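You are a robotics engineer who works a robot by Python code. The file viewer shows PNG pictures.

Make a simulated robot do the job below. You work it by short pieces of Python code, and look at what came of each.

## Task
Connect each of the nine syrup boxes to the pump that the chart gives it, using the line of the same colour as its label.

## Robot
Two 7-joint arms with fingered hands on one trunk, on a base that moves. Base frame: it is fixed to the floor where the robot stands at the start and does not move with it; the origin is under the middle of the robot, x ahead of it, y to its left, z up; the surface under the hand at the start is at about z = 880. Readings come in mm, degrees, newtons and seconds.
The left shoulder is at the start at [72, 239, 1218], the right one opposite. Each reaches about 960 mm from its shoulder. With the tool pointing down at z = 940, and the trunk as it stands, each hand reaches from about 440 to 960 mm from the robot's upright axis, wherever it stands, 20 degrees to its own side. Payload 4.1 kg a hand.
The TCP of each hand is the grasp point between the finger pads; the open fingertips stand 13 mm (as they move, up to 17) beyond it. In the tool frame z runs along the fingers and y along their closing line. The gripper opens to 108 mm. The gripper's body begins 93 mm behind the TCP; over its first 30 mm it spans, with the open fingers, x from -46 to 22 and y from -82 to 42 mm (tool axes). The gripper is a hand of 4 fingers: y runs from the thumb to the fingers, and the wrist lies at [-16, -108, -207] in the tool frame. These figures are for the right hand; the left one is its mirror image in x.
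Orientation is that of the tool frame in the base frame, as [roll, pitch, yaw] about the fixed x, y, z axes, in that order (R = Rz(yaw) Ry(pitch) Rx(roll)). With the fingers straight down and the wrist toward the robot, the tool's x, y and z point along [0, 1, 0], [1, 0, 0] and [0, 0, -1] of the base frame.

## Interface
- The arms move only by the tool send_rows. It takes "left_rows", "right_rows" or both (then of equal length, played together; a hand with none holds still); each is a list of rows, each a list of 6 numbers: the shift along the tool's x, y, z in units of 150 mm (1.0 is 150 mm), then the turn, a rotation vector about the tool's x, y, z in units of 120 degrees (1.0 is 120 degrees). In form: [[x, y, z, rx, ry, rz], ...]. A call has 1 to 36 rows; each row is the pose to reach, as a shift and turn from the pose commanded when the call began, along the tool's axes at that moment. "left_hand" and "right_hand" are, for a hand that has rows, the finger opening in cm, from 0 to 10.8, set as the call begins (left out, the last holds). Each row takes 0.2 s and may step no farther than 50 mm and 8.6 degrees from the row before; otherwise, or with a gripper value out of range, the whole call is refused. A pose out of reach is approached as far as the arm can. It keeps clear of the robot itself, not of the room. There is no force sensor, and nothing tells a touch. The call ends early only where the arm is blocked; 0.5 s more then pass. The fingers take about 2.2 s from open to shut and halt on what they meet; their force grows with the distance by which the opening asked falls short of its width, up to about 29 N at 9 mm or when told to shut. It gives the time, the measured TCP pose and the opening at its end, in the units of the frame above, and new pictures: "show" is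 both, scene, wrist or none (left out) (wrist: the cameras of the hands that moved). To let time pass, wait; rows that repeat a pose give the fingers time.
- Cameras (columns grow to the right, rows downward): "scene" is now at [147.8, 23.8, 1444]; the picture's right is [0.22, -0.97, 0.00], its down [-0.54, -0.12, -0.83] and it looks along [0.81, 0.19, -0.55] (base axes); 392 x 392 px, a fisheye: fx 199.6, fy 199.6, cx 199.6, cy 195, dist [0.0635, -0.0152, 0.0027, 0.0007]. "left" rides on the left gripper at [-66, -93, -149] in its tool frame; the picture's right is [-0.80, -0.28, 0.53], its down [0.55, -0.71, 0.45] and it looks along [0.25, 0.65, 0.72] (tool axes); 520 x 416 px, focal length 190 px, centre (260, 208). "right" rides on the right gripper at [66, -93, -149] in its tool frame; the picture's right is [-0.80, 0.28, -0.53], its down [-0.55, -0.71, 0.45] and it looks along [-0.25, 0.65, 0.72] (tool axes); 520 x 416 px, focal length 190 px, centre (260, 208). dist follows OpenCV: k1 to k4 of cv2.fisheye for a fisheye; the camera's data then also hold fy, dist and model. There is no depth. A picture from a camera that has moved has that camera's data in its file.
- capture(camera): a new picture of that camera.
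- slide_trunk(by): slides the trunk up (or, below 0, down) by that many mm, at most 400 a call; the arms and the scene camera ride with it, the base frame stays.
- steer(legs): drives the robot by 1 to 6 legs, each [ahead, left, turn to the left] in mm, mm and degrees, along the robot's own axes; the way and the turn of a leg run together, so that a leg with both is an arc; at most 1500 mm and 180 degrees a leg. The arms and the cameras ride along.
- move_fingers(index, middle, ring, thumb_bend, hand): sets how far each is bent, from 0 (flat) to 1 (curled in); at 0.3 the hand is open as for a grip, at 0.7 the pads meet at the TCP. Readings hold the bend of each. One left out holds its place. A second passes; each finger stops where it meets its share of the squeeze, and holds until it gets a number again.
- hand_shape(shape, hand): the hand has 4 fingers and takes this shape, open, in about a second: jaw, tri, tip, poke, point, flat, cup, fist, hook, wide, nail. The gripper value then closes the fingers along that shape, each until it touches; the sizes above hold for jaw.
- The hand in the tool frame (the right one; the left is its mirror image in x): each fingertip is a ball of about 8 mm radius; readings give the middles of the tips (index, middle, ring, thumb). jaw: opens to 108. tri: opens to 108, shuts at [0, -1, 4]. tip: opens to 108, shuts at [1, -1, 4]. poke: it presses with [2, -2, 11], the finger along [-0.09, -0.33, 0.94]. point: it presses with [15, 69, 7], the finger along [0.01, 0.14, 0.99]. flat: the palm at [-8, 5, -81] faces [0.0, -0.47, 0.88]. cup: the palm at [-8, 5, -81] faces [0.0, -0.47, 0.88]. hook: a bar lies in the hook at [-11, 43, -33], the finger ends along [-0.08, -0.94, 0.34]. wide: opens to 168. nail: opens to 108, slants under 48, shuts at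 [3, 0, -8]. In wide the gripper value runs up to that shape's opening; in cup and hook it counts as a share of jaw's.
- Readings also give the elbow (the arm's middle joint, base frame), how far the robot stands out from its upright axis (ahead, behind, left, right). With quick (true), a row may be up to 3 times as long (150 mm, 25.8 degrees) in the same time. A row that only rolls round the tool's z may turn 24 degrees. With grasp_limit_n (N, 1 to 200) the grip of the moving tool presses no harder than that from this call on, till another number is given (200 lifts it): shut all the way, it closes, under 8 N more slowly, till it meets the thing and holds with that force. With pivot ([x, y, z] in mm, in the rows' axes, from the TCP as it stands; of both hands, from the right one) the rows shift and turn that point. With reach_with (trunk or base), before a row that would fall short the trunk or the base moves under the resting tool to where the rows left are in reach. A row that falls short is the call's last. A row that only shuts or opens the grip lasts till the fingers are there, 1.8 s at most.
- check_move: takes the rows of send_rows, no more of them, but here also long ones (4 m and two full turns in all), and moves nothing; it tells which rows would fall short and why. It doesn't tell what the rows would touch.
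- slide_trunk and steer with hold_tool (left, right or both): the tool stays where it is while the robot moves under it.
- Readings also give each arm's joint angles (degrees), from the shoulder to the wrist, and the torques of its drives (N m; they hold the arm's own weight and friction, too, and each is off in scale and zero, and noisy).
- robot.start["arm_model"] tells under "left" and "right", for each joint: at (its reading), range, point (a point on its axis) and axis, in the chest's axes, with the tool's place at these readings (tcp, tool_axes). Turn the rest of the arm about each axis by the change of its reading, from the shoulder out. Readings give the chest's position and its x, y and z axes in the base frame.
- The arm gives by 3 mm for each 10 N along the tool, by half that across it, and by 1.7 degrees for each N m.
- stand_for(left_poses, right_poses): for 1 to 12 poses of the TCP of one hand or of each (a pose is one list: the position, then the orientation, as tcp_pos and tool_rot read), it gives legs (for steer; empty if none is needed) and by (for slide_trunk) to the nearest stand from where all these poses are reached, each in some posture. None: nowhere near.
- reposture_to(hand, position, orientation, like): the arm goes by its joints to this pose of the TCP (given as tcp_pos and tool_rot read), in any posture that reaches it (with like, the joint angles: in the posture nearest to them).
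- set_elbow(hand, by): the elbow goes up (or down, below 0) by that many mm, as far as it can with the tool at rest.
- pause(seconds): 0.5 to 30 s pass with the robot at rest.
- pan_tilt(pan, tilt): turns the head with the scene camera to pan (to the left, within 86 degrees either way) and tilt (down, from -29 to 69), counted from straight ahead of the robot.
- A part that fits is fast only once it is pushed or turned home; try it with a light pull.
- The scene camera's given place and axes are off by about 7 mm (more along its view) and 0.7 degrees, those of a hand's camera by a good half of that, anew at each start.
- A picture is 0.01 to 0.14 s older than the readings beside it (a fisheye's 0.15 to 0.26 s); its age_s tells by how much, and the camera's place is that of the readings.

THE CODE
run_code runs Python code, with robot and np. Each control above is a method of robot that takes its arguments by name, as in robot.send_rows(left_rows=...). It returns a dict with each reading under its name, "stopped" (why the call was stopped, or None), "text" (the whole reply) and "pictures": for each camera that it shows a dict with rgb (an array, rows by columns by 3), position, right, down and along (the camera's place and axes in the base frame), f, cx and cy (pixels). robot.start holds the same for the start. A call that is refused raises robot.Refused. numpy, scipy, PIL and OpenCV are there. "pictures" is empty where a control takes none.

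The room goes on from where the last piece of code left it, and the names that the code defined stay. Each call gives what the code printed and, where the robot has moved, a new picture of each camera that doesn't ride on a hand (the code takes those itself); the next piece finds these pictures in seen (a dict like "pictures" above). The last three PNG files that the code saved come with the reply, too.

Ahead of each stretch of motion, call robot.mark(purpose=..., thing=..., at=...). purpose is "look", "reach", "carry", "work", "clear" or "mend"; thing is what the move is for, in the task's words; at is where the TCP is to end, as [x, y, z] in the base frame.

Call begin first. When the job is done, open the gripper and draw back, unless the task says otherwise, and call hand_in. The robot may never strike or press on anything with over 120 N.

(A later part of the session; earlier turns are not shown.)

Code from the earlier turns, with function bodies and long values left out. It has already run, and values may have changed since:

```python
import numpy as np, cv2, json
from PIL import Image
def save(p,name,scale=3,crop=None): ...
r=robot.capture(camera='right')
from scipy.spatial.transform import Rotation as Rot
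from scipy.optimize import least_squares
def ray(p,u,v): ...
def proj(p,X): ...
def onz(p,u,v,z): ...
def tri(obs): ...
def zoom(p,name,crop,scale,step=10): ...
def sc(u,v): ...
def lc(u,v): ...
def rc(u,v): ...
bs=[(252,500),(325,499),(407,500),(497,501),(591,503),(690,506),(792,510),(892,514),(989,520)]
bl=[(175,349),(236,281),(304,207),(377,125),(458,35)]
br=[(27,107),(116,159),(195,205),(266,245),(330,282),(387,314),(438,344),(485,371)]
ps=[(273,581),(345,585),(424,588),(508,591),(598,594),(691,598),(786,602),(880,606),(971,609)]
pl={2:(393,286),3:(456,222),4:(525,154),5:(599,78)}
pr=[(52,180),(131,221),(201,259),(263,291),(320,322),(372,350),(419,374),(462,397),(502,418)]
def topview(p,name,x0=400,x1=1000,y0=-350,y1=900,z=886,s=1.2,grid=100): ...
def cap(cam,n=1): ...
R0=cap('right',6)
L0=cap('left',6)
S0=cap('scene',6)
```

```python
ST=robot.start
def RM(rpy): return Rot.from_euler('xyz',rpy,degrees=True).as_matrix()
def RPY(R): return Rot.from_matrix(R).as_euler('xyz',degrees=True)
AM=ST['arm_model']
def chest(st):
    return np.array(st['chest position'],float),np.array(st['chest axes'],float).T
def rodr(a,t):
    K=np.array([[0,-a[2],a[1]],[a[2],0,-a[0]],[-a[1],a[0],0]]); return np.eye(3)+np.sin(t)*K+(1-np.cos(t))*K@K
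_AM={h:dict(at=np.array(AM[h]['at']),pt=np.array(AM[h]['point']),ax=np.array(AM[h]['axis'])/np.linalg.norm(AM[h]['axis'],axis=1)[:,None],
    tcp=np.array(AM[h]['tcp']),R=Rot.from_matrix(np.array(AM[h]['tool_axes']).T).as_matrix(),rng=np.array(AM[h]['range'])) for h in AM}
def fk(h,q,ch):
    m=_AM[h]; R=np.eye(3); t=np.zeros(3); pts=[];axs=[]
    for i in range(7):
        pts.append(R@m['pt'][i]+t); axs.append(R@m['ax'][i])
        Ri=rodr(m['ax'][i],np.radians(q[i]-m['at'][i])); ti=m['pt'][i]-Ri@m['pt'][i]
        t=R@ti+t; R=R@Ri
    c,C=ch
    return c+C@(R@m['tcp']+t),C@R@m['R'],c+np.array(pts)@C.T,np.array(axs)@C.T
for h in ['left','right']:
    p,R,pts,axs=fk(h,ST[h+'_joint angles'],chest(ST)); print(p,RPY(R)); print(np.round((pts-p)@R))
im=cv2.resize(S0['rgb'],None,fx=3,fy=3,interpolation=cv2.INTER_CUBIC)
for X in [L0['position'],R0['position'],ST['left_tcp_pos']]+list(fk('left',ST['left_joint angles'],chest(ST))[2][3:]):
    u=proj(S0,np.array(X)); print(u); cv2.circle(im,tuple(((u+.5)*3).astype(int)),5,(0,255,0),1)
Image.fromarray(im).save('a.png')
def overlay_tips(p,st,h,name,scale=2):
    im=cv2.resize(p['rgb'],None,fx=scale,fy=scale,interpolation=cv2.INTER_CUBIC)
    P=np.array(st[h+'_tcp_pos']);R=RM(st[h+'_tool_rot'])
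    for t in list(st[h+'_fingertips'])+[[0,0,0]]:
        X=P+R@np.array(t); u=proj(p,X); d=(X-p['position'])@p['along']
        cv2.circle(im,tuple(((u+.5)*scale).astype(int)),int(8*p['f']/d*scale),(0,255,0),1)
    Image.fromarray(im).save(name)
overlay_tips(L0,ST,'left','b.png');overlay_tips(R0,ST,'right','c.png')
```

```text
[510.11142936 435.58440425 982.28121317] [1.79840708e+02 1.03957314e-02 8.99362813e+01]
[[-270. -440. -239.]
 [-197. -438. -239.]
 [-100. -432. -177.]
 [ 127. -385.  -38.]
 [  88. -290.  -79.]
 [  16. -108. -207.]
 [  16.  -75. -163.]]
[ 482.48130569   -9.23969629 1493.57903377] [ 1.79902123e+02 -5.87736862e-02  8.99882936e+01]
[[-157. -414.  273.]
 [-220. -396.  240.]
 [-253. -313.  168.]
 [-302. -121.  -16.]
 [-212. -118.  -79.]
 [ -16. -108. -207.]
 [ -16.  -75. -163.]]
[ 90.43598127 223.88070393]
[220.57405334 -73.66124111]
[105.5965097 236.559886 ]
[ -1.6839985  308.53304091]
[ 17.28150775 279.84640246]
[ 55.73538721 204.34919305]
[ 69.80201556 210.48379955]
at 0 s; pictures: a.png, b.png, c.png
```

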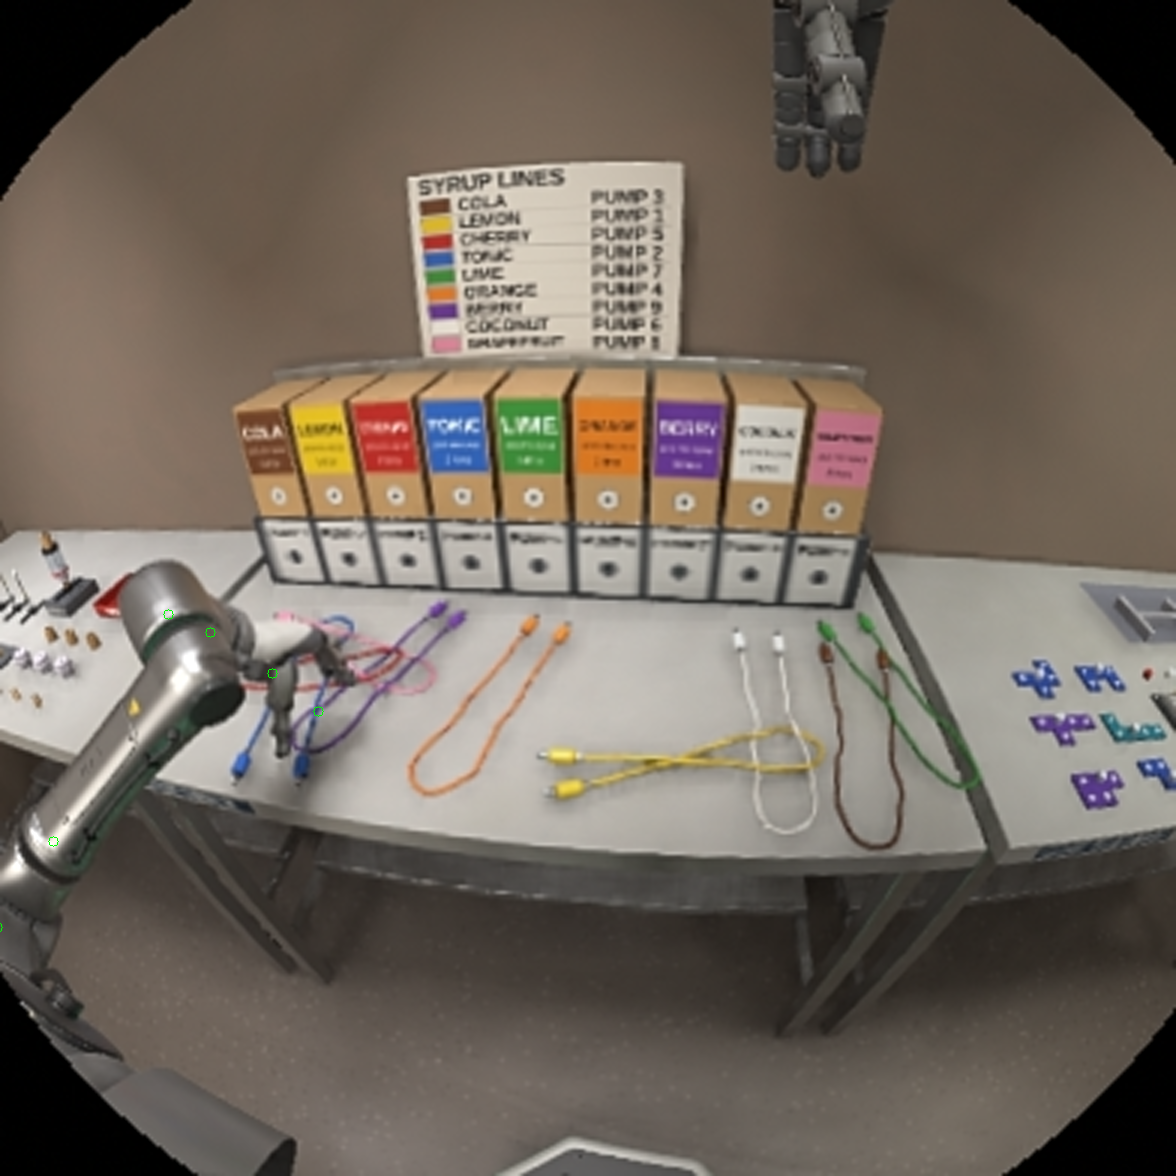

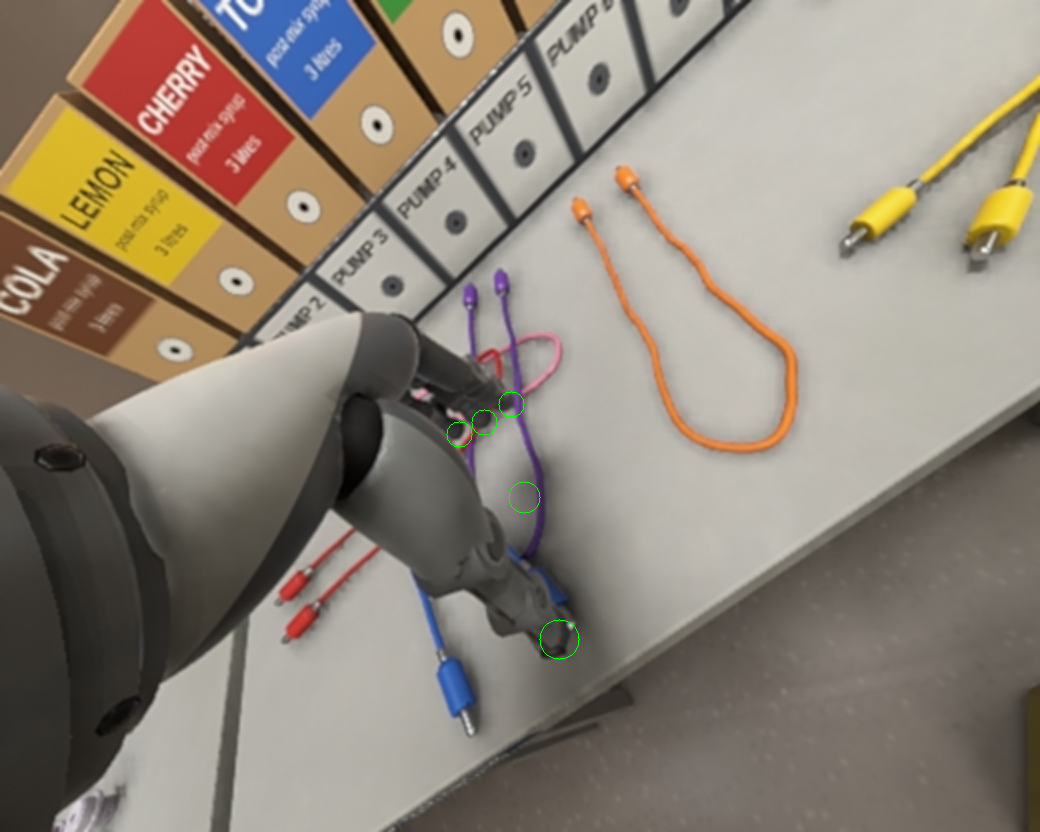

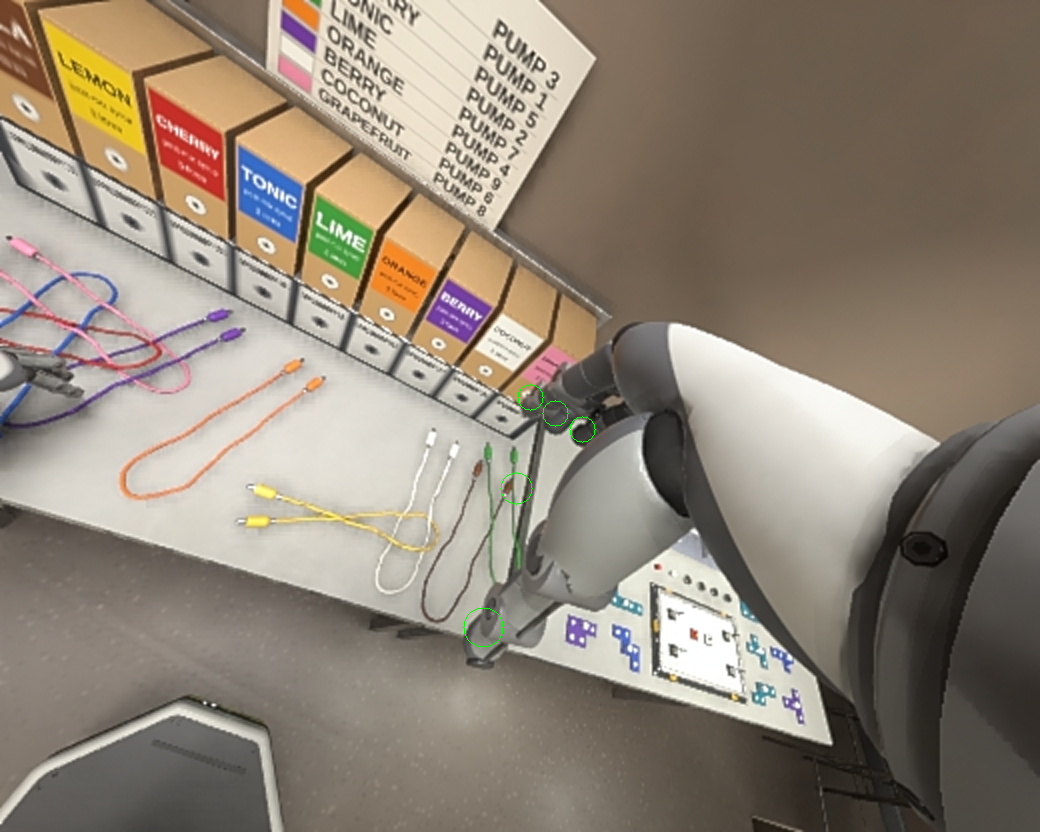

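```python
print('base front',tri([(S0,191,379),(R0,95,349)]))
zoom(S0,'a.png',(20,230,380,392),4,20); zoom(R0,'b.png',(0,220,300,416),4,20)
for u,v in [(50,262),(200,286),(328,285)]: print('edge',onz(S0,u,v,880))
YAW=np.radians(7.5)
def toolR(h,a,beta,roll=0):
    a=np.array(a,float); a/=np.linalg.norm(a)
    up=np.array([0,0,1.]); up=up-a*(up@a); up/=np.linalg.norm(up)
    up=rodr(a,np.radians(roll if h=='right' else -roll))@up
    b=np.radians(beta); x=a*np.cos(b)+up*np.sin(b); z=a*np.sin(b)-up*np.cos(b)
    if h=='left': x=-x
    return np.stack([x,np.cross(z,x),z],1)
def ik(h,P,R,q0,ch,it=60,qref=None):
    q=np.array(q0,float); rng=_AM[h]['rng']
    for i in range(it):
        p,Rc,pts,axs=fk(h,q,ch)
        e=np.r_[(P-p)/300,Rot.from_matrix(R@Rc.T).as_rotvec()]
        J=np.vstack([np.cross(axs,p-pts).T/300,axs.T])
        Ji=J.T@np.linalg.inv(J@J.T+1e-3*np.eye(6)); dq=Ji@e
        mid=rng.mean(1); half=(rng[:,1]-rng[:,0])/2; s=(q-mid)/half
        g=-(s**5)*0.3 if qref is None else np.radians(qref-q)*0.3
        if i<it-8: dq+=(np.eye(7)-Ji@J)@g
        dq*=min(1,0.3/max(np.abs(dq).max(),1e-9))
        q=np.clip(q+np.degrees(dq),rng[:,0]+1,rng[:,1]-1)
    p,Rc,pts,axs=fk(h,q,ch)
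    return q,np.linalg.norm(P-p),np.degrees(np.linalg.norm(Rot.from_matrix(R@Rc.T).as_rotvec())),pts
def margin(h,q):
    rng=_AM[h]['rng']; return np.minimum(q-rng[:,0],rng[:,1]-q)
qL=np.array(ST['left_joint angles'])
np.set_printoptions(precision=1,suppress=True,linewidth=170)
# right hand, chest at origin facing the rack, rack face D ahead
for zc in [1220,1400]:
  ch=(np.array([0,0,zc]),np.eye(3))
  for D in [740]:
    for y in [-600,-450,-300,-150,0,150]:
      for z,roll in [(890,0),(940,20),(1060,30)]:
        P=np.array([D-17-(70 if z==890 else 0),y,z]); R=toolR('right',[1,0,0],30,roll)
        q,e,er,pts=ik('right',P,R,[40,40,0,80,90,-80,30],ch)
        print(zc,y,z,q,'err %.0f %.0f'%(e,er),'elbow',pts[3])
```

```text
base front (array([268.26718476,  95.90746564, 139.20639619]), [array([0.5, 0. ]), array([-0.7,  0. ])])
edge [387.47081964 676.05494064 880.        ]
edge [475.17473439  97.40732569 880.        ]
edge [ 537.08128678 -335.49032353  880.        ]
1220 -600 890 [ 22.1  25.2  11.9  88.5 -13.  -82.8  89. ] err 0 0 elbow [ 246.7 -397.4  916.1]
1220 -600 940 [ 33.1  50.7 -10.9  77.8  31.1 -83.7 110.1] err 0 0 elbow [ 281.  -511.7 1042.6]
1220 -600 1060 [ 48.3  73.5 -34.7  79.7  66.4 -79.1 120. ] err 0 0 elbow [ 269.6 -572.8 1192.5]
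1220 -450 890 [ 25.1   3.5  13.   96.5 -34.4 -87.6  84.8] err 0 0 elbow [ 262.8 -256.4  887. ]
1220 -450 940 [ 33.2  35.6  -9.7  92.   16.2 -99.1 116.9] err 0 0 elbow [ 304.7 -435.7  982.6]
1220 -450 1060 [ 50.6  69.2 -38.6  98.8  61.2 -87.4 141.5] err 0 0 elbow [ 292.8 -557.1 1179.5]
1220 -300 890 [ 24.8  -6.6  -0.4  96.4 -45.8 -94.2  95. ] err 0 0 elbow [ 251.8 -182.2  885.8]
1220 -300 940 [  40.1   -2.4   11.1   89.9  -25.9 -101.9   96.1] err 0 0 elbow [ 338.4 -198.3  943.6]
1220 -300 1060 [ 56.8  56.9 -43.  107.   55.7 -99.  157.3] err 0 0 elbow [ 355.3 -500.1 1154.2]
1220 -150 890 [  27.6  -14.1  -14.    87.4  -51.5 -101.6  108.9] err 0 0 elbow [ 254.4 -124.5  902.4]
1220 -150 940 [  41.7  -12.1   -0.1   84.9  -32.3 -104.   109.4] err 0 0 elbow [ 327.2 -127.3  952.9]
1220 -150 1060 [  59.6   34.4  -40.3  104.2   43.8 -114.   163. ] err 0 0 elbow [ 418.2 -377.1 1099.1]
1220 0 890 [  36.6  -21.   -24.6   69.3  -47.8 -108.4  126.6] err 0 0 elbow [277.5 -67.7 943.9]
1220 0 940 [  47.9  -16.6  -14.3   71.5  -27.2 -106.4  129.2] err 0 0 elbow [336.4 -84.3 983.8]
1220 0 1060 [  59.3  -20.8    1.3   78.2  -28.5 -114.   121.1] err 3 1 elbow [ 361.3  -50.6 1040.4]
1220 150 890 [  60.2  -22.   -44.7   40.1  -11.7 -111.3  154.9] err 45 3 elbow [ 342.1  -26.  1039.3]
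1220 150 940 [  65.   -20.5  -29.9   46.    -6.3 -102.2  153. ] err 0 0 elbow [ 364.   -31.1 1065.8]
1220 150 1060 [  70.5  -20.6  -16.1   58.3   -7.7 -111.3  147.4] err 0 0 elbow [ 377.3  -26.6 1096.5]
1400 -600 890 [ 20.   16.   16.7  64.1 -25.3 -54.8  96.4] err 0 0 elbow [ 234.1 -344.6 1068.1]
1400 -600 940 [ 31.3  29.7   6.4  55.    8.8 -64.1  95.6] err 0 0 elbow [ 299.1 -411.7 1140.3]
1400 -600 1060 [ 32.   48.2  -8.5  69.7  38.4 -77.2 106.8] err 0 0 elbow [ 280.  -502.4 1208.4]
1400 -450 890 [ 16.    6.3   5.2  75.2 -34.8 -66.2 106.7] err 0 0 elbow [ 207.5 -278.2 1043.3]
1400 -450 940 [ 27.9  13.7   8.1  71.4  -7.9 -75.  101.7] err 0 0 elbow [ 284.  -317.6 1088.6]
1400 -450 1060 [ 29.6  33.5  -5.8  87.2  22.4 -91.3 116.5] err 0 0 elbow [ 287.  -430.  1142.9]
1400 -300 890 [ 16.1  -1.1  -8.7  75.8 -42.4 -76.4 118.7] err 0 0 elbow [ 203.5 -221.5 1040.4]
1400 -300 940 [ 27.5   2.    0.3  75.8 -19.  -80.6 111.6] err 0 0 elbow [ 276.1 -237.1 1074.3]
1400 -300 1060 [ 33.1   6.8   2.7  90.3  -5.2 -99.7 109.7] err 0 0 elbow [ 311.4 -263.3 1099.1]
1400 -150 890 [ 21.   -8.6 -21.2  66.6 -45.7 -85.3 132. ] err 0 0 elbow [ 224.1 -161.7 1056.8]
1400 -150 940 [ 30.3  -5.7 -12.1  70.6 -24.2 -84.5 126.2] err 0 0 elbow [ 281.6 -176.2 1084.1]
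1400 -150 1060 [ 35.7  -6.9  -4.   86.3 -17.3 -99.9 117.8] err 0 0 elbow [ 309.2 -166.6 1105.4]
1400 0 890 [ 33.6 -17.1 -34.2  45.4 -37.4 -91.3 149.7] err 0 0 elbow [ 270.6  -90.6 1106.5]
1400 0 940 [ 39.3 -13.  -24.3  54.7 -22.2 -85.6 143.6] err 0 0 elbow [ 308.8 -113.4 1123.3]
1400 0 1060 [ 41.5 -13.  -17.2  74.6 -16.7 -99.5 135.3] err 0 0 elbow [ 320.3 -114.1 1132.6]
1400 150 890 [  71.7  -22.  -138.4   23.1   87.1  -81.4  171. ] err 108 9 elbow [ 349.2  -22.9 1232.7]
1400 150 940 [  73.9  -21.  -106.7   18.8   68.5  -68.2  171. ] err 2 3 elbow [ 356.2  -13.  1256.4]
1400 150 1060 [ 56.1 -19.1 -29.3  51.   -5.8 -93.5 155.1] err 0 0 elbow [ 348.9  -52.5 1202. ]
at 0 s; pictures: a.png, b.png
```

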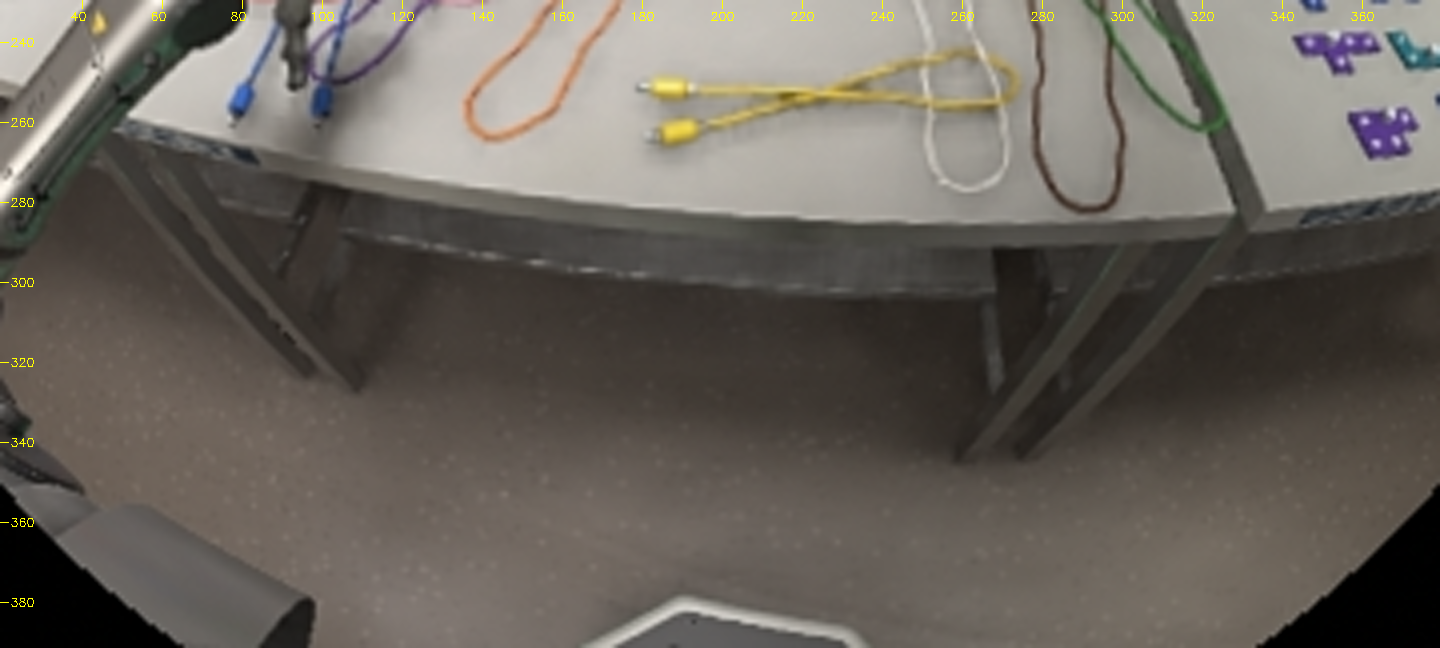

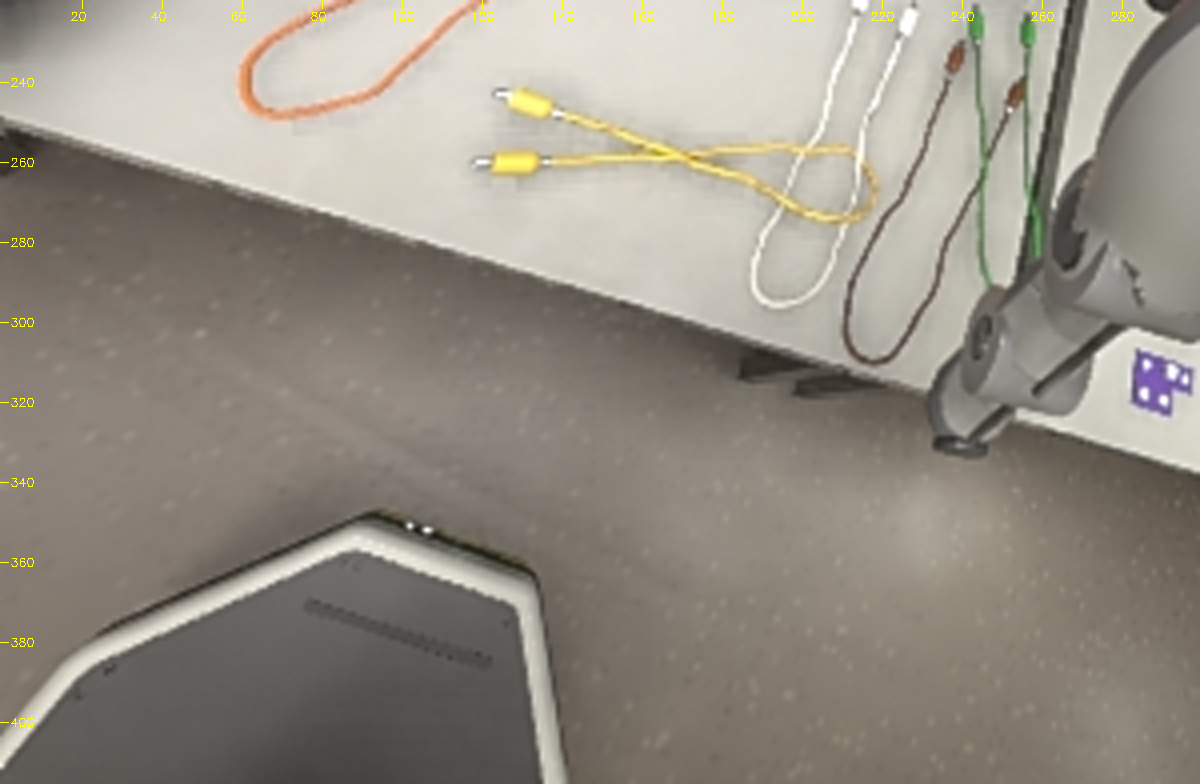

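```python
st=dict(ST); PICS=[]; STAND=[0]
def upd(r):
    for k,v in r.items():
        if k not in('pictures','text'): st[k]=v
    if r.get('stopped'): print('STOPPED:',r['stopped'])
    return r
def snap(cam,n=2,tag=''):
    p=cap(cam,n); p['cam']=cam; p['st']=dict(st); p['stand']=STAND[0]; p['tag']=tag; p['id']=len(PICS); PICS.append(p); return p
for p,c in [(S0,'scene'),(L0,'left'),(R0,'right')]:
    p['cam']=c; p['st']=dict(st); p['stand']=0; p['tag']='start'; p['id']=len(PICS); PICS.append(p)
robot.mark(purpose='reach',thing='white coconut line',at=[865,-25,890])
r=upd(robot.slide_trunk(by=170))
L1=snap('left');R1=snap('right');S1=snap('scene')
r=upd(robot.steer(legs=[[200,165,7.5]])); STAND[0]+=1
print(r['text'])
L2=snap('left');R2=snap('right');S2=snap('scene')
save(L2,'a.png',2);save(R2,'b.png',2);save(S2,'c.png',3)
```

```text
time_s: 5.1
left_tcp_pos: [647.6, 674.5, 1148.1]
left_tool_rot: [-179.7, 0.3, 97.4]
left_opening: 107.4
left_shape: jaw
left_bend: [0.3, 0.3, 0.3, 0.3]
left_fingertips: [[-9.2, 60.7, 4.1], [10.7, 61.3, 4.0], [28.0, 61.7, 0.3], [7.1, -60.8, 2.6]]
left_joint angles: [4.6, 57.6, 5.2, 133.3, 48.6, -88.5, 34.2]
left_joint torques: [10.61, 22.0, 9.14, 4.89, -1.76, 0.37, 0.25]
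left_elbow: [246.4, 748.8, 1187.0]
right_tcp_pos: [678.9, 229.9, 1659.3]
right_tool_rot: [-179.7, 0.1, 97.4]
right_opening: 107.6
right_shape: jaw
right_bend: [0.3, 0.3, 0.3, 0.3]
right_fingertips: [[9.1, 61.2, 4.7], [-9.6, 61.9, 4.0], [-28.3, 60.7, 0.5], [-6.8, -60.8, 1.9]]
right_joint angles: [125.7, 44.4, -50.1, 97.9, 98.2, -115.6, 84.1]
right_joint torques: [13.24, 4.57, 4.38, -4.77, -1.1, -0.09, 0.11]
right_elbow: [592.1, -87.6, 1676.5]
trunk travel left (down, up): [-893.0, 47.0]
robot x, y, heading: [191.6, 176.4, 7.1]
stands out: [596.0, 289.0, 652.0, 379.0]
chest position: [196.0, 178.4, 1385.7]
chest axes: [[0.9918, 0.128, -0.0039], [-0.128, 0.9918, -0.0025], [0.0035, 0.0029, 1.0]]
head pan, tilt: [13.0, 33.3]
at 5 s; pictures: scene, a.png, b.png, c.png
```

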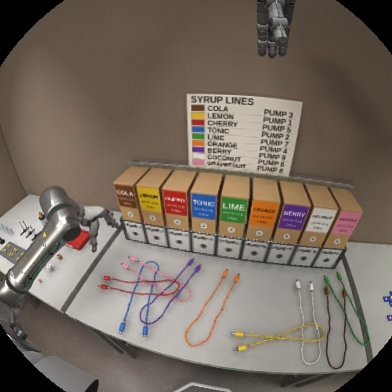

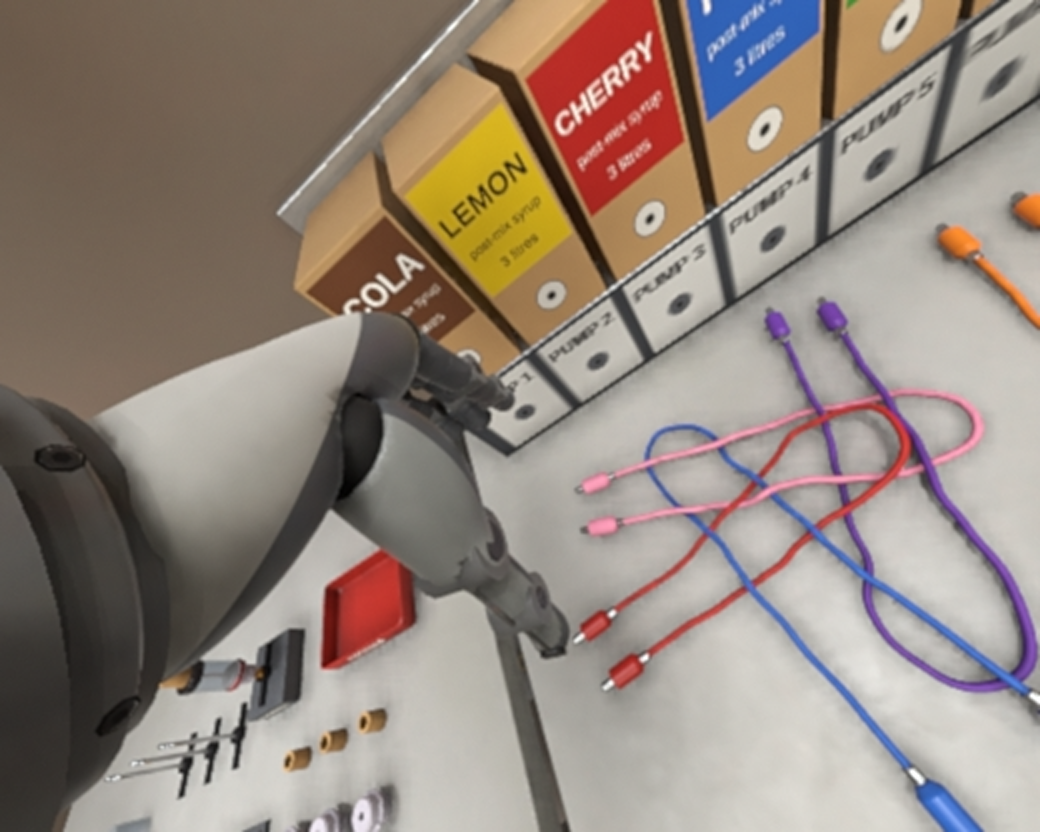

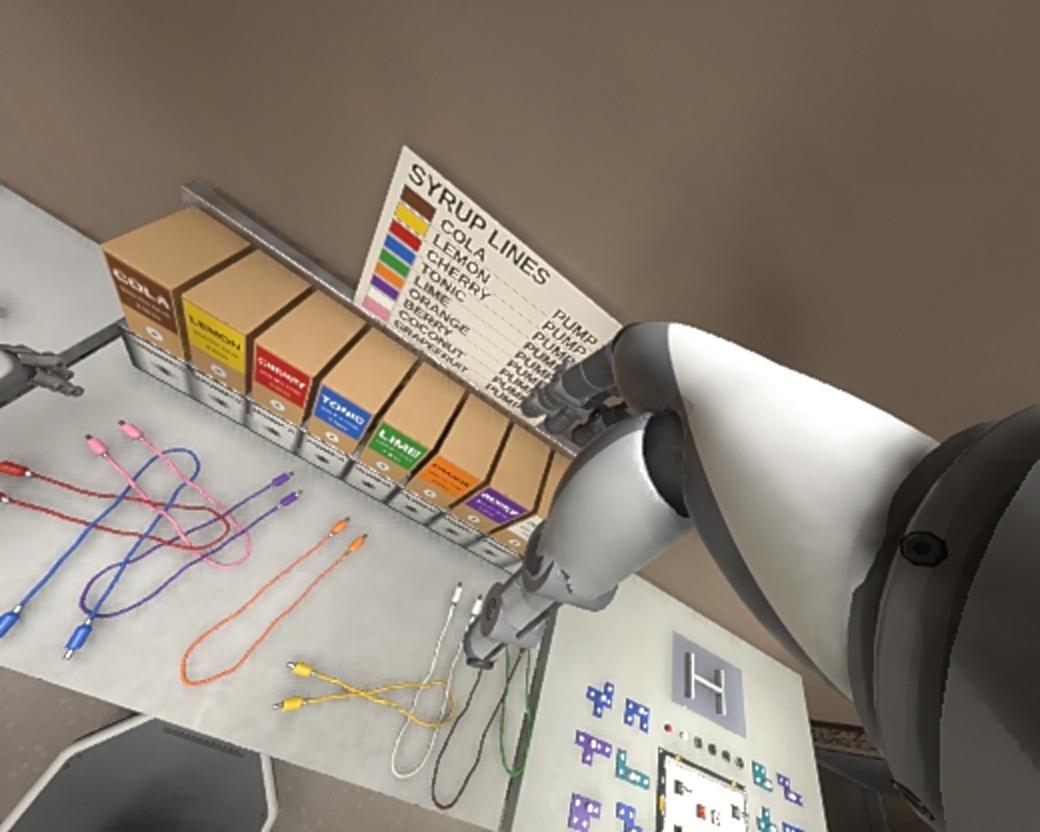

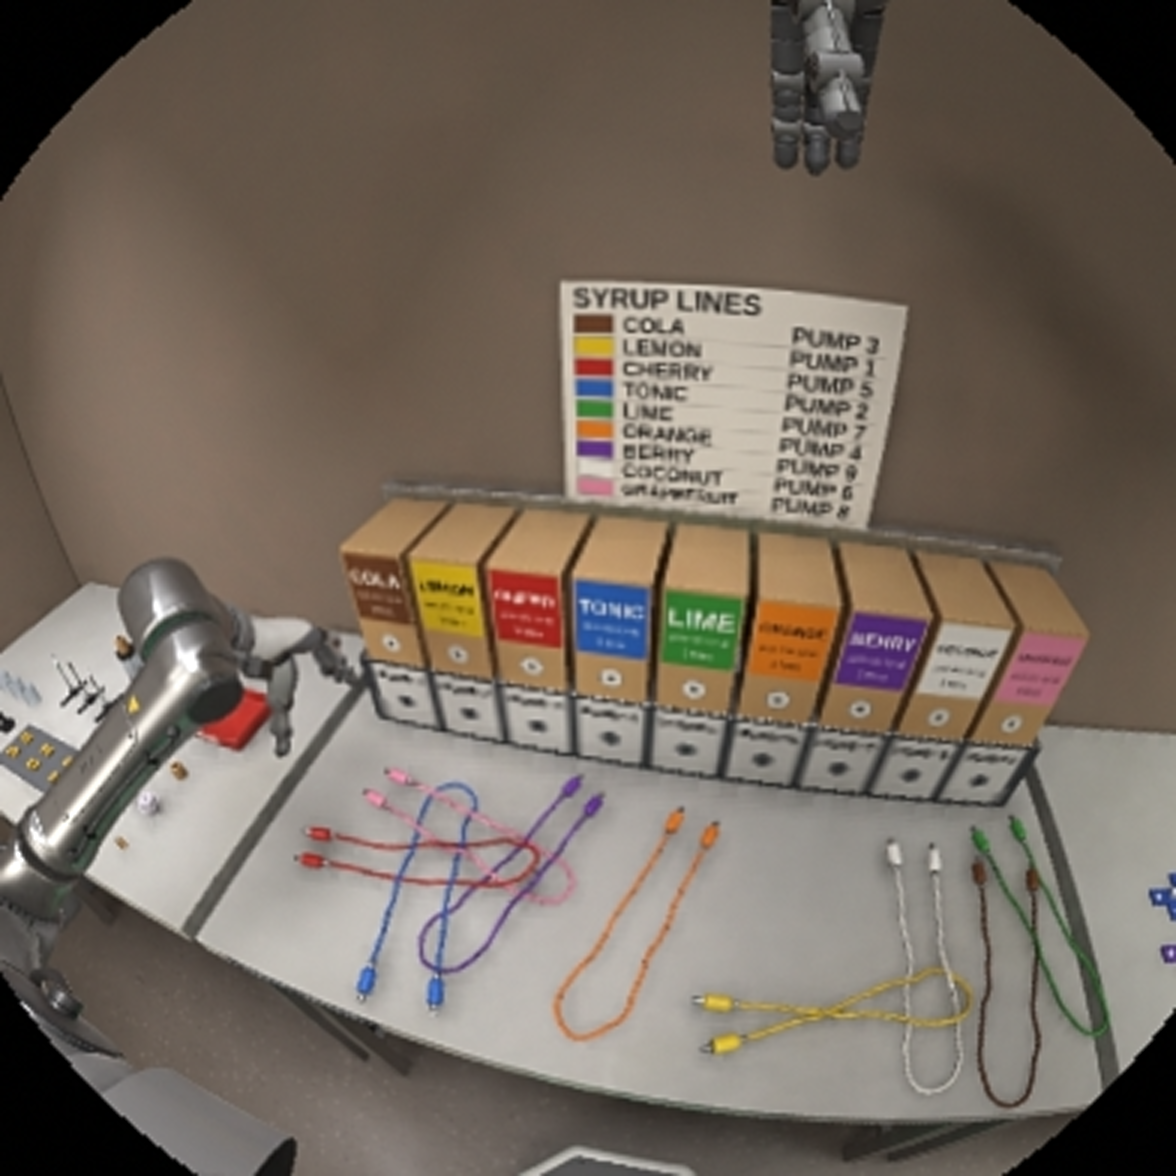

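```python
RACK=dict(x=926.,y=305.,zp=940.,zb=1060.,yaw=7.8,pitch=112.,db=0.)
def rackax(rk=None):
    rk=rk or RACK; t=np.radians(rk['yaw']); return np.array([np.cos(t),np.sin(t),0]),np.array([-np.sin(t),np.cos(t),0])
def sock(kind,i,rk=None):
    rk=rk or RACK; n,l=rackax(rk)
    return np.array([rk['x'],rk['y'],rk['zp'] if kind=='P' else rk['zb']])+l*(5-i)*rk['pitch']+(n*rk['db'] if kind=='B' else 0)
def rect(p,C,ex,ey,w,h,s):
    xs=(np.arange(int(w*s))+.5)/s-w/2; ys=(np.arange(int(h*s))+.5)/s-h/2
    X,Y=np.meshgrid(xs,ys); P=C+X.reshape(-1,1)*ex+Y.reshape(-1,1)*ey
    uv=proj(p,P).astype(np.float32).reshape(X.shape+(2,))
    return cv2.remap(p['rgb'],uv[...,0],uv[...,1],cv2.INTER_CUBIC)
UP=np.array([0,0,1.])
n,l=rackax()
C=sock('P',4)+[0,0,60]
Image.fromarray(np.vstack([rect(p,C,-l,-UP,800,240,1.7) for p in [L0,L1,L2]])).save('a.png')
Image.fromarray(np.vstack([rect(p,sock('P',5)+[0,0,60],-l,-UP,1050,240,1.3) for p in [R0,R1,S0,S2]])).save('b.png')
```

```text
at 5 s; pictures: a.png, b.png
```

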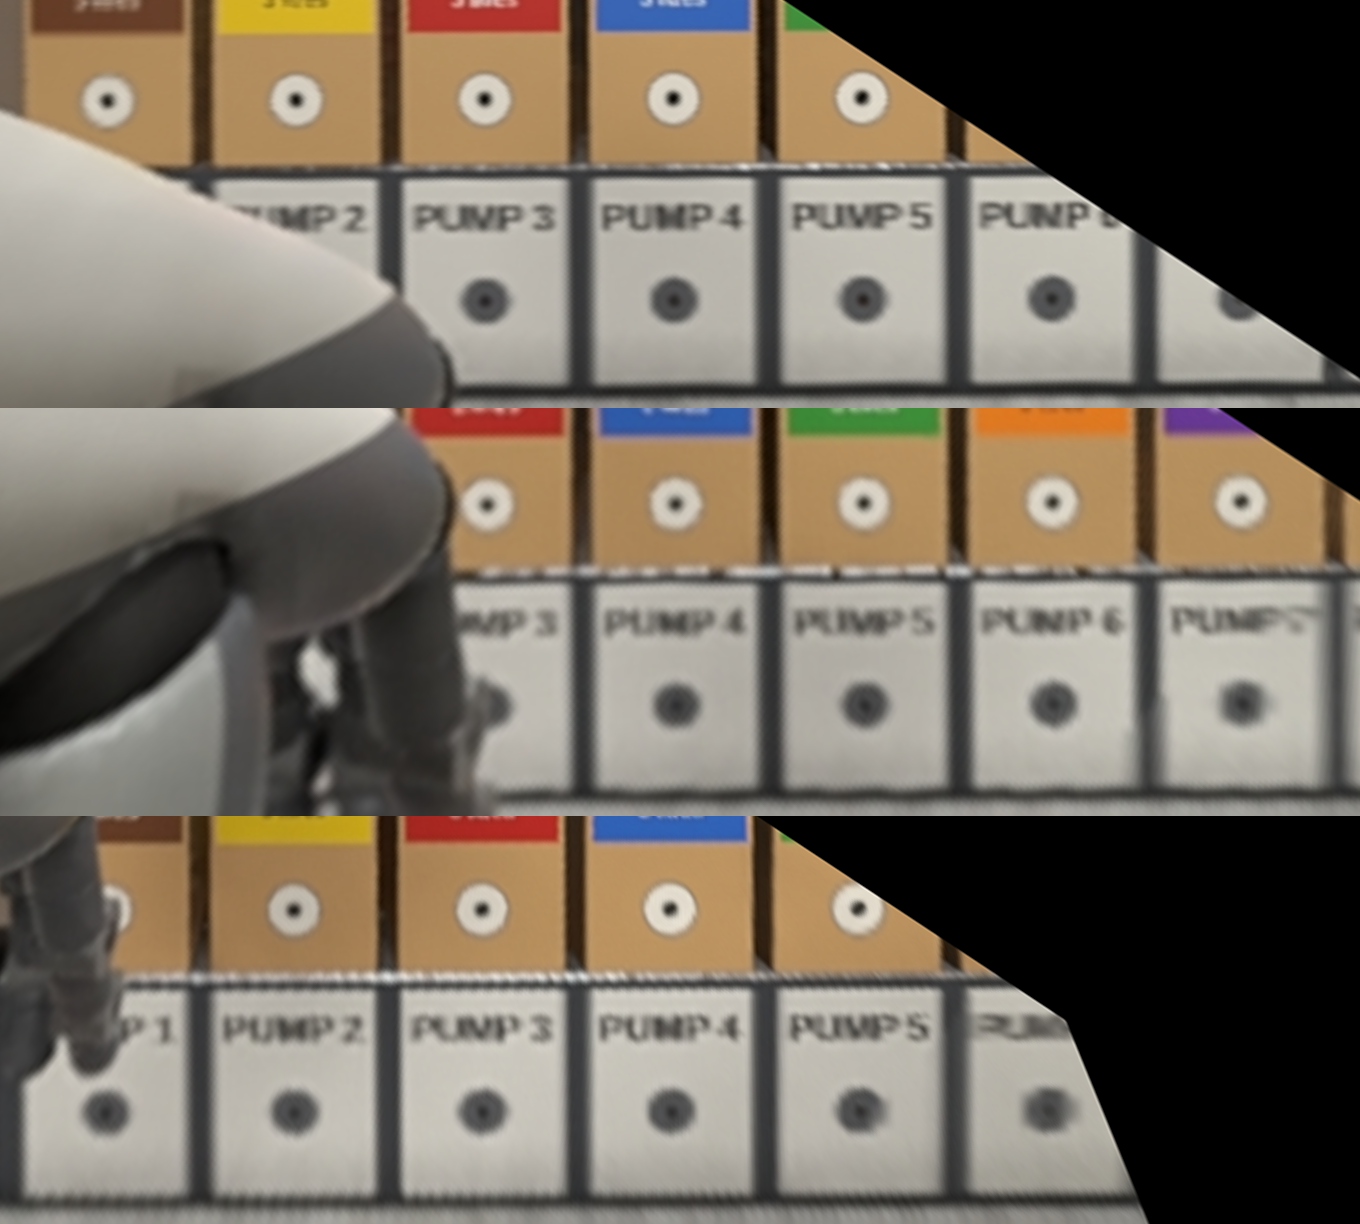

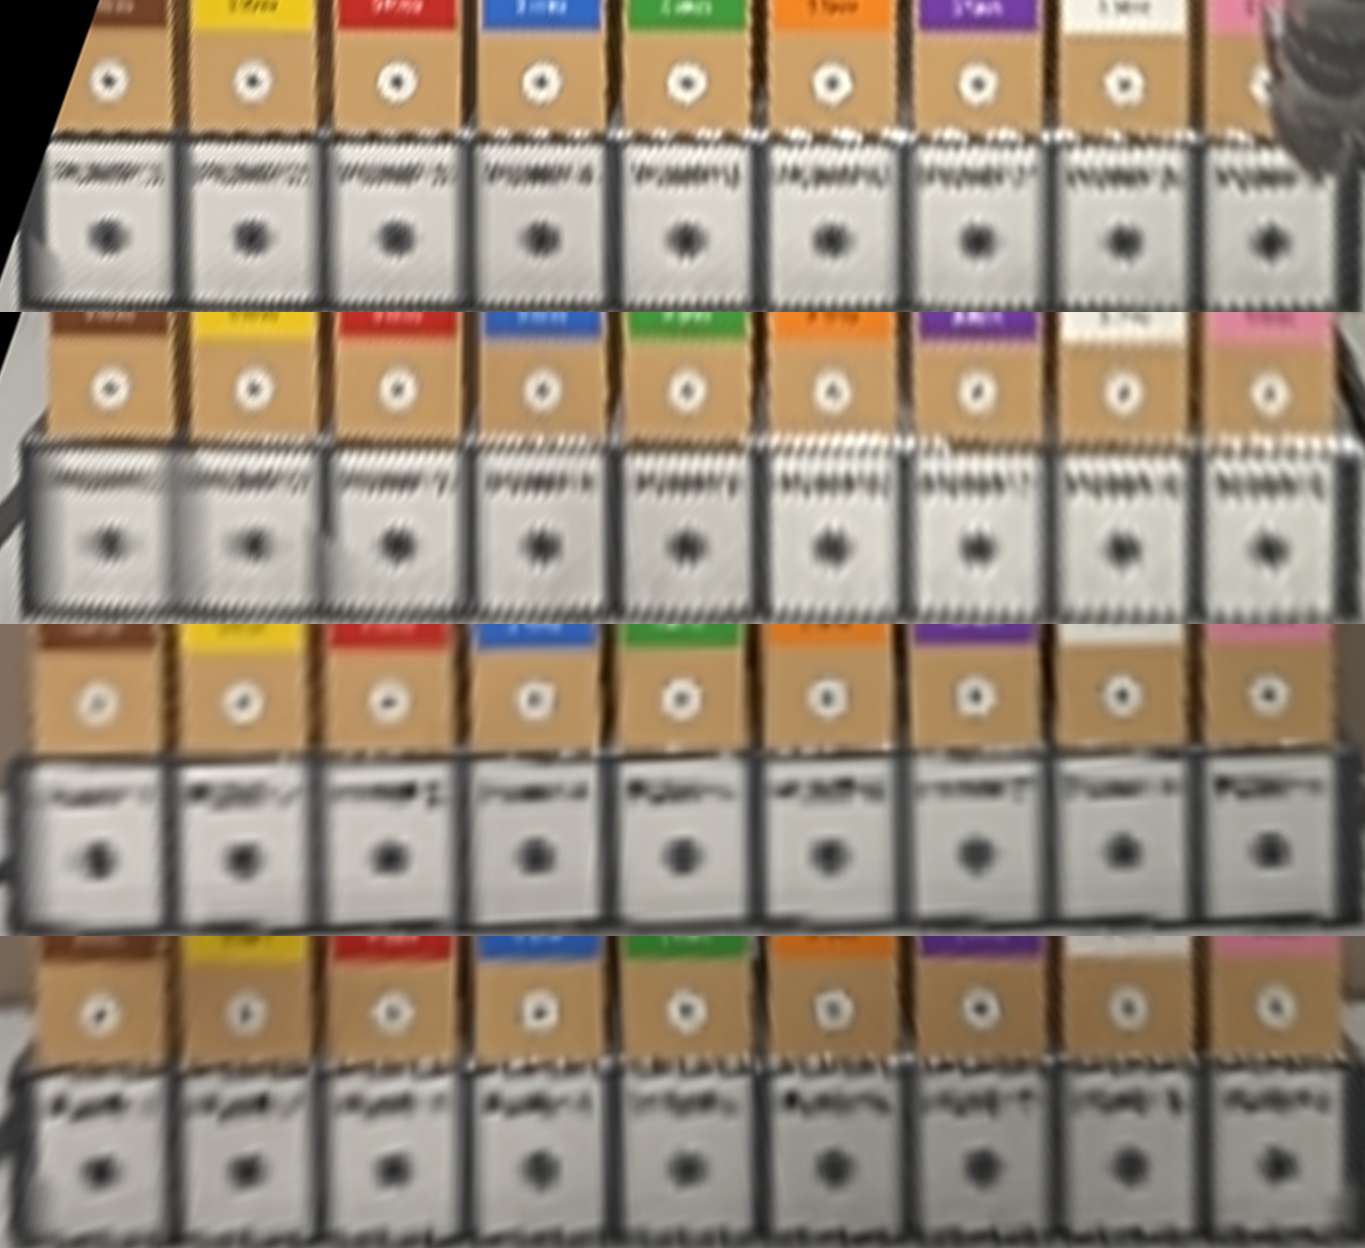

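```python
CAL={c:np.zeros(6) for c in ['left','right','scene']}   # shift (camera axes, mm), rotation (camera axes, deg)
PERR={}  # per-picture small pose error
SERR={}  # per-stand error
def cor(p,cal=None,perr=None,serr=None):
    c=(CAL[p['cam']] if cal is None else cal)
    M=np.stack([p['right'],p['down'],p['along']],1); U,_,Vt=np.linalg.svd(M); M=U@Vt
    e=np.zeros(6) if perr is None else perr
    pos=p['position']+M@(c[:3]+e[:3]); M=M@Rot.from_rotvec(np.radians(c[3:6]+e[3:])).as_matrix()
    q=dict(p); q.update(position=pos,right=M[:,0],down=M[:,1],along=M[:,2])
    if p['cam']!='scene': q['cx']=p['cx']-.5; q['cy']=p['cy']-.5
    return q
def tmpl(kind,s,blur):
    N=int(44*s); xs=(np.arange(N)+.5)/s-22; X,Y=np.meshgrid(xs,xs); r=np.hypot(X,Y)
    st_=lambda R:np.clip((R-r)*s+.5,0,1)
    if kind=='B': T=100+(205-100)*st_(16)-185*st_(4.6)
    else: T=185-(185-85)*st_(14)-55*st_(4.6)
    return cv2.GaussianBlur(T.astype(np.float32),(0,0),max(blur*s,.5))
def detect(p,rng=14,thr=.85):
    q=cor(p); n,l=rackax(); out={}; H,W=p['rgb'].shape[:2]; s=3
    for kind in 'PB':
        for i in range(1,10):
            C=sock(kind,i); d=C-q['position']; D=np.linalg.norm(d)
            if d@q['along']<30 or d@n/D<0.12: continue
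            cs=proj(q,np.array([C+l*a+UP*b for a in(-20,20) for b in(-20,20)]))
            if cs.min()<1 or cs[:,0].max()>W-2 or cs[:,1].max()>H-2: continue
            im=rect(q,C,-l,-UP,44+2*rng,44+2*rng,s)[...,2].astype(np.float32)
            T=tmpl(kind,s,0.8*D/q['f'])
            m=cv2.matchTemplate(im,T,cv2.TM_CCOEFF_NORMED); y,x=np.unravel_index(m.argmax(),m.shape)
            if m[y,x]<thr or not(0<x<m.shape[1]-1 and 0<y<m.shape[0]-1): continue
            dx=(m[y,x-1]-m[y,x+1])/(2*(m[y,x-1]-2*m[y,x]+m[y,x+1])); dy=(m[y-1,x]-m[y+1,x])/(2*(m[y-1,x]-2*m[y,x]+m[y+1,x]))
            X=C-l*((x+dx)/s-rng)-UP*((y+dy)/s-rng)
            out[(kind,i)]=(proj(q,X),float(m[y,x]))
    p['det']=out; return out
RK=['x','y','zp','zb','yaw','pitch','db']
def bundle(pics,verbose=True):
    pics=[p for p in pics if len(p.get('det',{}))>=1]
    cams=['left','right','scene']
    x0=np.r_[[RACK[k] for k in RK],np.concatenate([CAL[c] for c in cams]),np.concatenate([PERR.get(p['id'],np.zeros(6)) for p in pics])]
    def unpack(x): return dict(zip(RK,x[:7])),{c:x[7+6*i:13+6*i] for i,c in enumerate(cams)},x[25:].reshape(-1,6)
    def picres(p,rk,cal,e):
        q=cor(p,cal[p['cam']],e); ks=list(p['det'])
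        return np.atleast_2d(proj(q,np.array([sock(k,i,rk) for k,i in ks])))-np.array([p['det'][k][0] for k in ks])
    def f(x):
        rk,cal,pe=unpack(x); r=[]
        for p,e in zip(pics,pe):
            r.append(picres(p,rk,cal,e).ravel()/0.2); r.append(e/np.array([.35,.35,.35,.09,.09,.09]))
        for c in cams: r.append(cal[c]/(np.array([3,3,3,.4,.4,.4])*(2 if c=='scene' else 1)))
        return np.concatenate(r)
    from scipy.sparse import lil_matrix
    m=len(f(x0)); Sp=lil_matrix((m,len(x0))); row=0
    for j,p in enumerate(pics):
        k=2*len(p['det'])+6; Sp[row:row+k,:25]=1; Sp[row:row+k,25+6*j:31+6*j]=1; row+=k
    Sp[row:,7:25]=1
    from scipy.optimize._numdiff import approx_derivative,group_columns
    gr=group_columns(Sp)
    sol=least_squares(f,x0,jac=lambda x:approx_derivative(f,x,method='2-point',abs_step=1e-4,sparsity=(Sp.tocsr(),gr)).toarray(),loss='soft_l1',f_scale=2,max_nfev=25)
    rk,cal,pe=unpack(sol.x); RACK.update({k:float(v) for k,v in rk.items()}); CAL.update(cal)
    for p,e in zip(pics,pe): PERR[p['id']]=e
    sd=np.sqrt(np.diag(np.linalg.inv(sol.jac.T@sol.jac)))
    print({k:round(v,2) for k,v in RACK.items()},'sd',np.round(sd[:7],2).tolist())
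    for i,c in enumerate(cams): print(c,np.round(CAL[c],2).tolist(),'sd',np.round(sd[7+6*i:13+6*i],2).tolist())
    if verbose:
        for p,e in list(zip(pics,pe))[-14:]:
            r=picres(p,rk,cal,e); print(p['id'],p['cam'],p['tag'],len(r),'rms %.2f'%np.sqrt((r**2).mean()),np.round(e,2).tolist())
RACK['pitch']=111.2
for p in PICS: detect(p,thr=.8); print(p['id'],p['cam'],{k[0]+str(k[1]):round(v[1],2) for k,v in p['det'].items()})
bundle(PICS)
```

```text
0 scene {'P1': 0.98, 'P2': 0.99, 'P3': 0.99, 'P4': 0.99, 'P5': 0.99, 'P6': 0.99, 'P7': 0.99, 'P8': 0.99, 'P9': 0.98, 'B1': 0.98, 'B2': 0.97, 'B3': 0.97, 'B4': 0.96, 'B5': 0.97, 'B6': 0.97, 'B7': 0.97, 'B8': 0.97, 'B9': 0.98}
1 left {'P3': 0.99, 'P4': 0.99, 'P5': 0.99, 'P6': 0.99, 'B1': 0.96, 'B2': 0.96, 'B3': 0.96, 'B4': 0.96}
2 right {'P1': 0.97, 'P2': 0.98, 'P3': 0.98, 'P4': 0.98, 'P5': 0.98, 'P6': 0.98, 'P7': 0.98, 'P8': 0.98, 'P9': 0.98, 'B2': 0.95, 'B3': 0.95, 'B4': 0.96, 'B5': 0.96, 'B6': 0.96, 'B7': 0.97, 'B8': 0.96}
3 left {'P4': 0.99, 'P5': 0.99, 'P6': 0.99, 'P7': 0.99, 'P8': 0.99, 'B3': 0.95, 'B4': 0.97, 'B5': 0.96, 'B6': 0.96, 'B7': 0.96}
4 right {'P1': 0.95, 'P2': 0.95, 'P3': 0.98, 'P4': 0.97, 'P5': 0.97, 'P6': 0.98, 'P7': 0.97, 'P8': 0.98, 'P9': 0.98, 'B1': 0.95, 'B2': 0.95, 'B3': 0.95, 'B4': 0.96, 'B5': 0.96, 'B6': 0.97, 'B7': 0.95, 'B8': 0.96, 'B9': 0.95}
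5 scene {'P2': 0.97, 'P3': 0.99, 'P4': 0.99, 'P5': 0.99, 'P6': 0.99, 'P7': 0.99, 'P8': 0.99, 'P9': 0.99, 'B1': 0.95, 'B2': 0.96, 'B3': 0.96, 'B4': 0.96, 'B5': 0.98, 'B6': 0.98, 'B7': 0.98, 'B8': 0.97, 'B9': 0.97}
6 left {'P1': 0.98, 'P2': 0.99, 'P3': 0.99, 'P4': 0.99, 'P5': 0.98, 'B2': 0.96, 'B3': 0.96, 'B4': 0.96}
7 right {'P1': 0.97, 'P2': 0.94, 'P3': 0.95, 'P4': 0.98, 'P5': 0.96, 'P6': 0.96, 'P7': 0.93, 'P8': 0.94, 'B1': 0.95, 'B2': 0.95, 'B3': 0.94, 'B4': 0.93, 'B5': 0.93, 'B6': 0.92, 'B7': 0.92, 'B8': 0.91}
8 scene {'P1': 0.98, 'P2': 0.98, 'P3': 0.98, 'P4': 0.98, 'P5': 0.98, 'P6': 0.99, 'P7': 0.98, 'P8': 0.99, 'P9': 0.98, 'B1': 0.96, 'B2': 0.97, 'B3': 0.96, 'B4': 0.95, 'B5': 0.97, 'B6': 0.95, 'B7': 0.96, 'B8': 0.98, 'B9': 0.97}
{'x': 924.63, 'y': 305.49, 'zp': 940.51, 'zb': 1060.31, 'yaw': 7.72, 'pitch': 111.83, 'db': 0.77} sd [2.92, 2.86, 2.72, 2.6, 0.14, 0.25, 0.35]
left [3.68, 0.9, -2.44, -0.0, -0.18, 0.22] sd [2.53, 2.17, 2.35, 0.16, 0.1, 0.11]
right [-0.67, -3.92, -1.33, 0.13, -0.25, -0.1] sd [2.33, 2.75, 2.27, 0.14, 0.12, 0.12]
scene [4.9, 2.91, 9.1, 0.08, -0.44, 0.42] sd [2.57, 3.13, 2.35, 0.17, 0.14, 0.1]
0 scene start 18 rms 0.07 [0.01, -0.02, 0.03, 0.01, -0.01, -0.01]
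1 left start 8 rms 0.02 [0.04, -0.02, 0.01, 0.0, 0.01, 0.02]
2 right start 16 rms 0.04 [0.04, -0.05, 0.03, 0.07, 0.03, -0.01]
3 left  10 rms 0.06 [-0.1, 0.13, -0.16, -0.02, -0.02, -0.0]
4 right  18 rms 0.04 [-0.06, 0.02, 0.07, -0.04, -0.01, -0.02]
5 scene  17 rms 0.07 [0.03, -0.01, -0.06, 0.0, 0.02, 0.03]
6 left  8 rms 0.05 [0.1, -0.1, 0.12, 0.02, 0.0, -0.01]
7 right  16 rms 0.06 [0.01, -0.02, -0.12, -0.01, -0.03, 0.03]
8 scene  18 rms 0.04 [-0.03, 0.04, 0.05, -0.02, -0.02, -0.01]
at 5 s; pictures: none, as the robot has not moved
```

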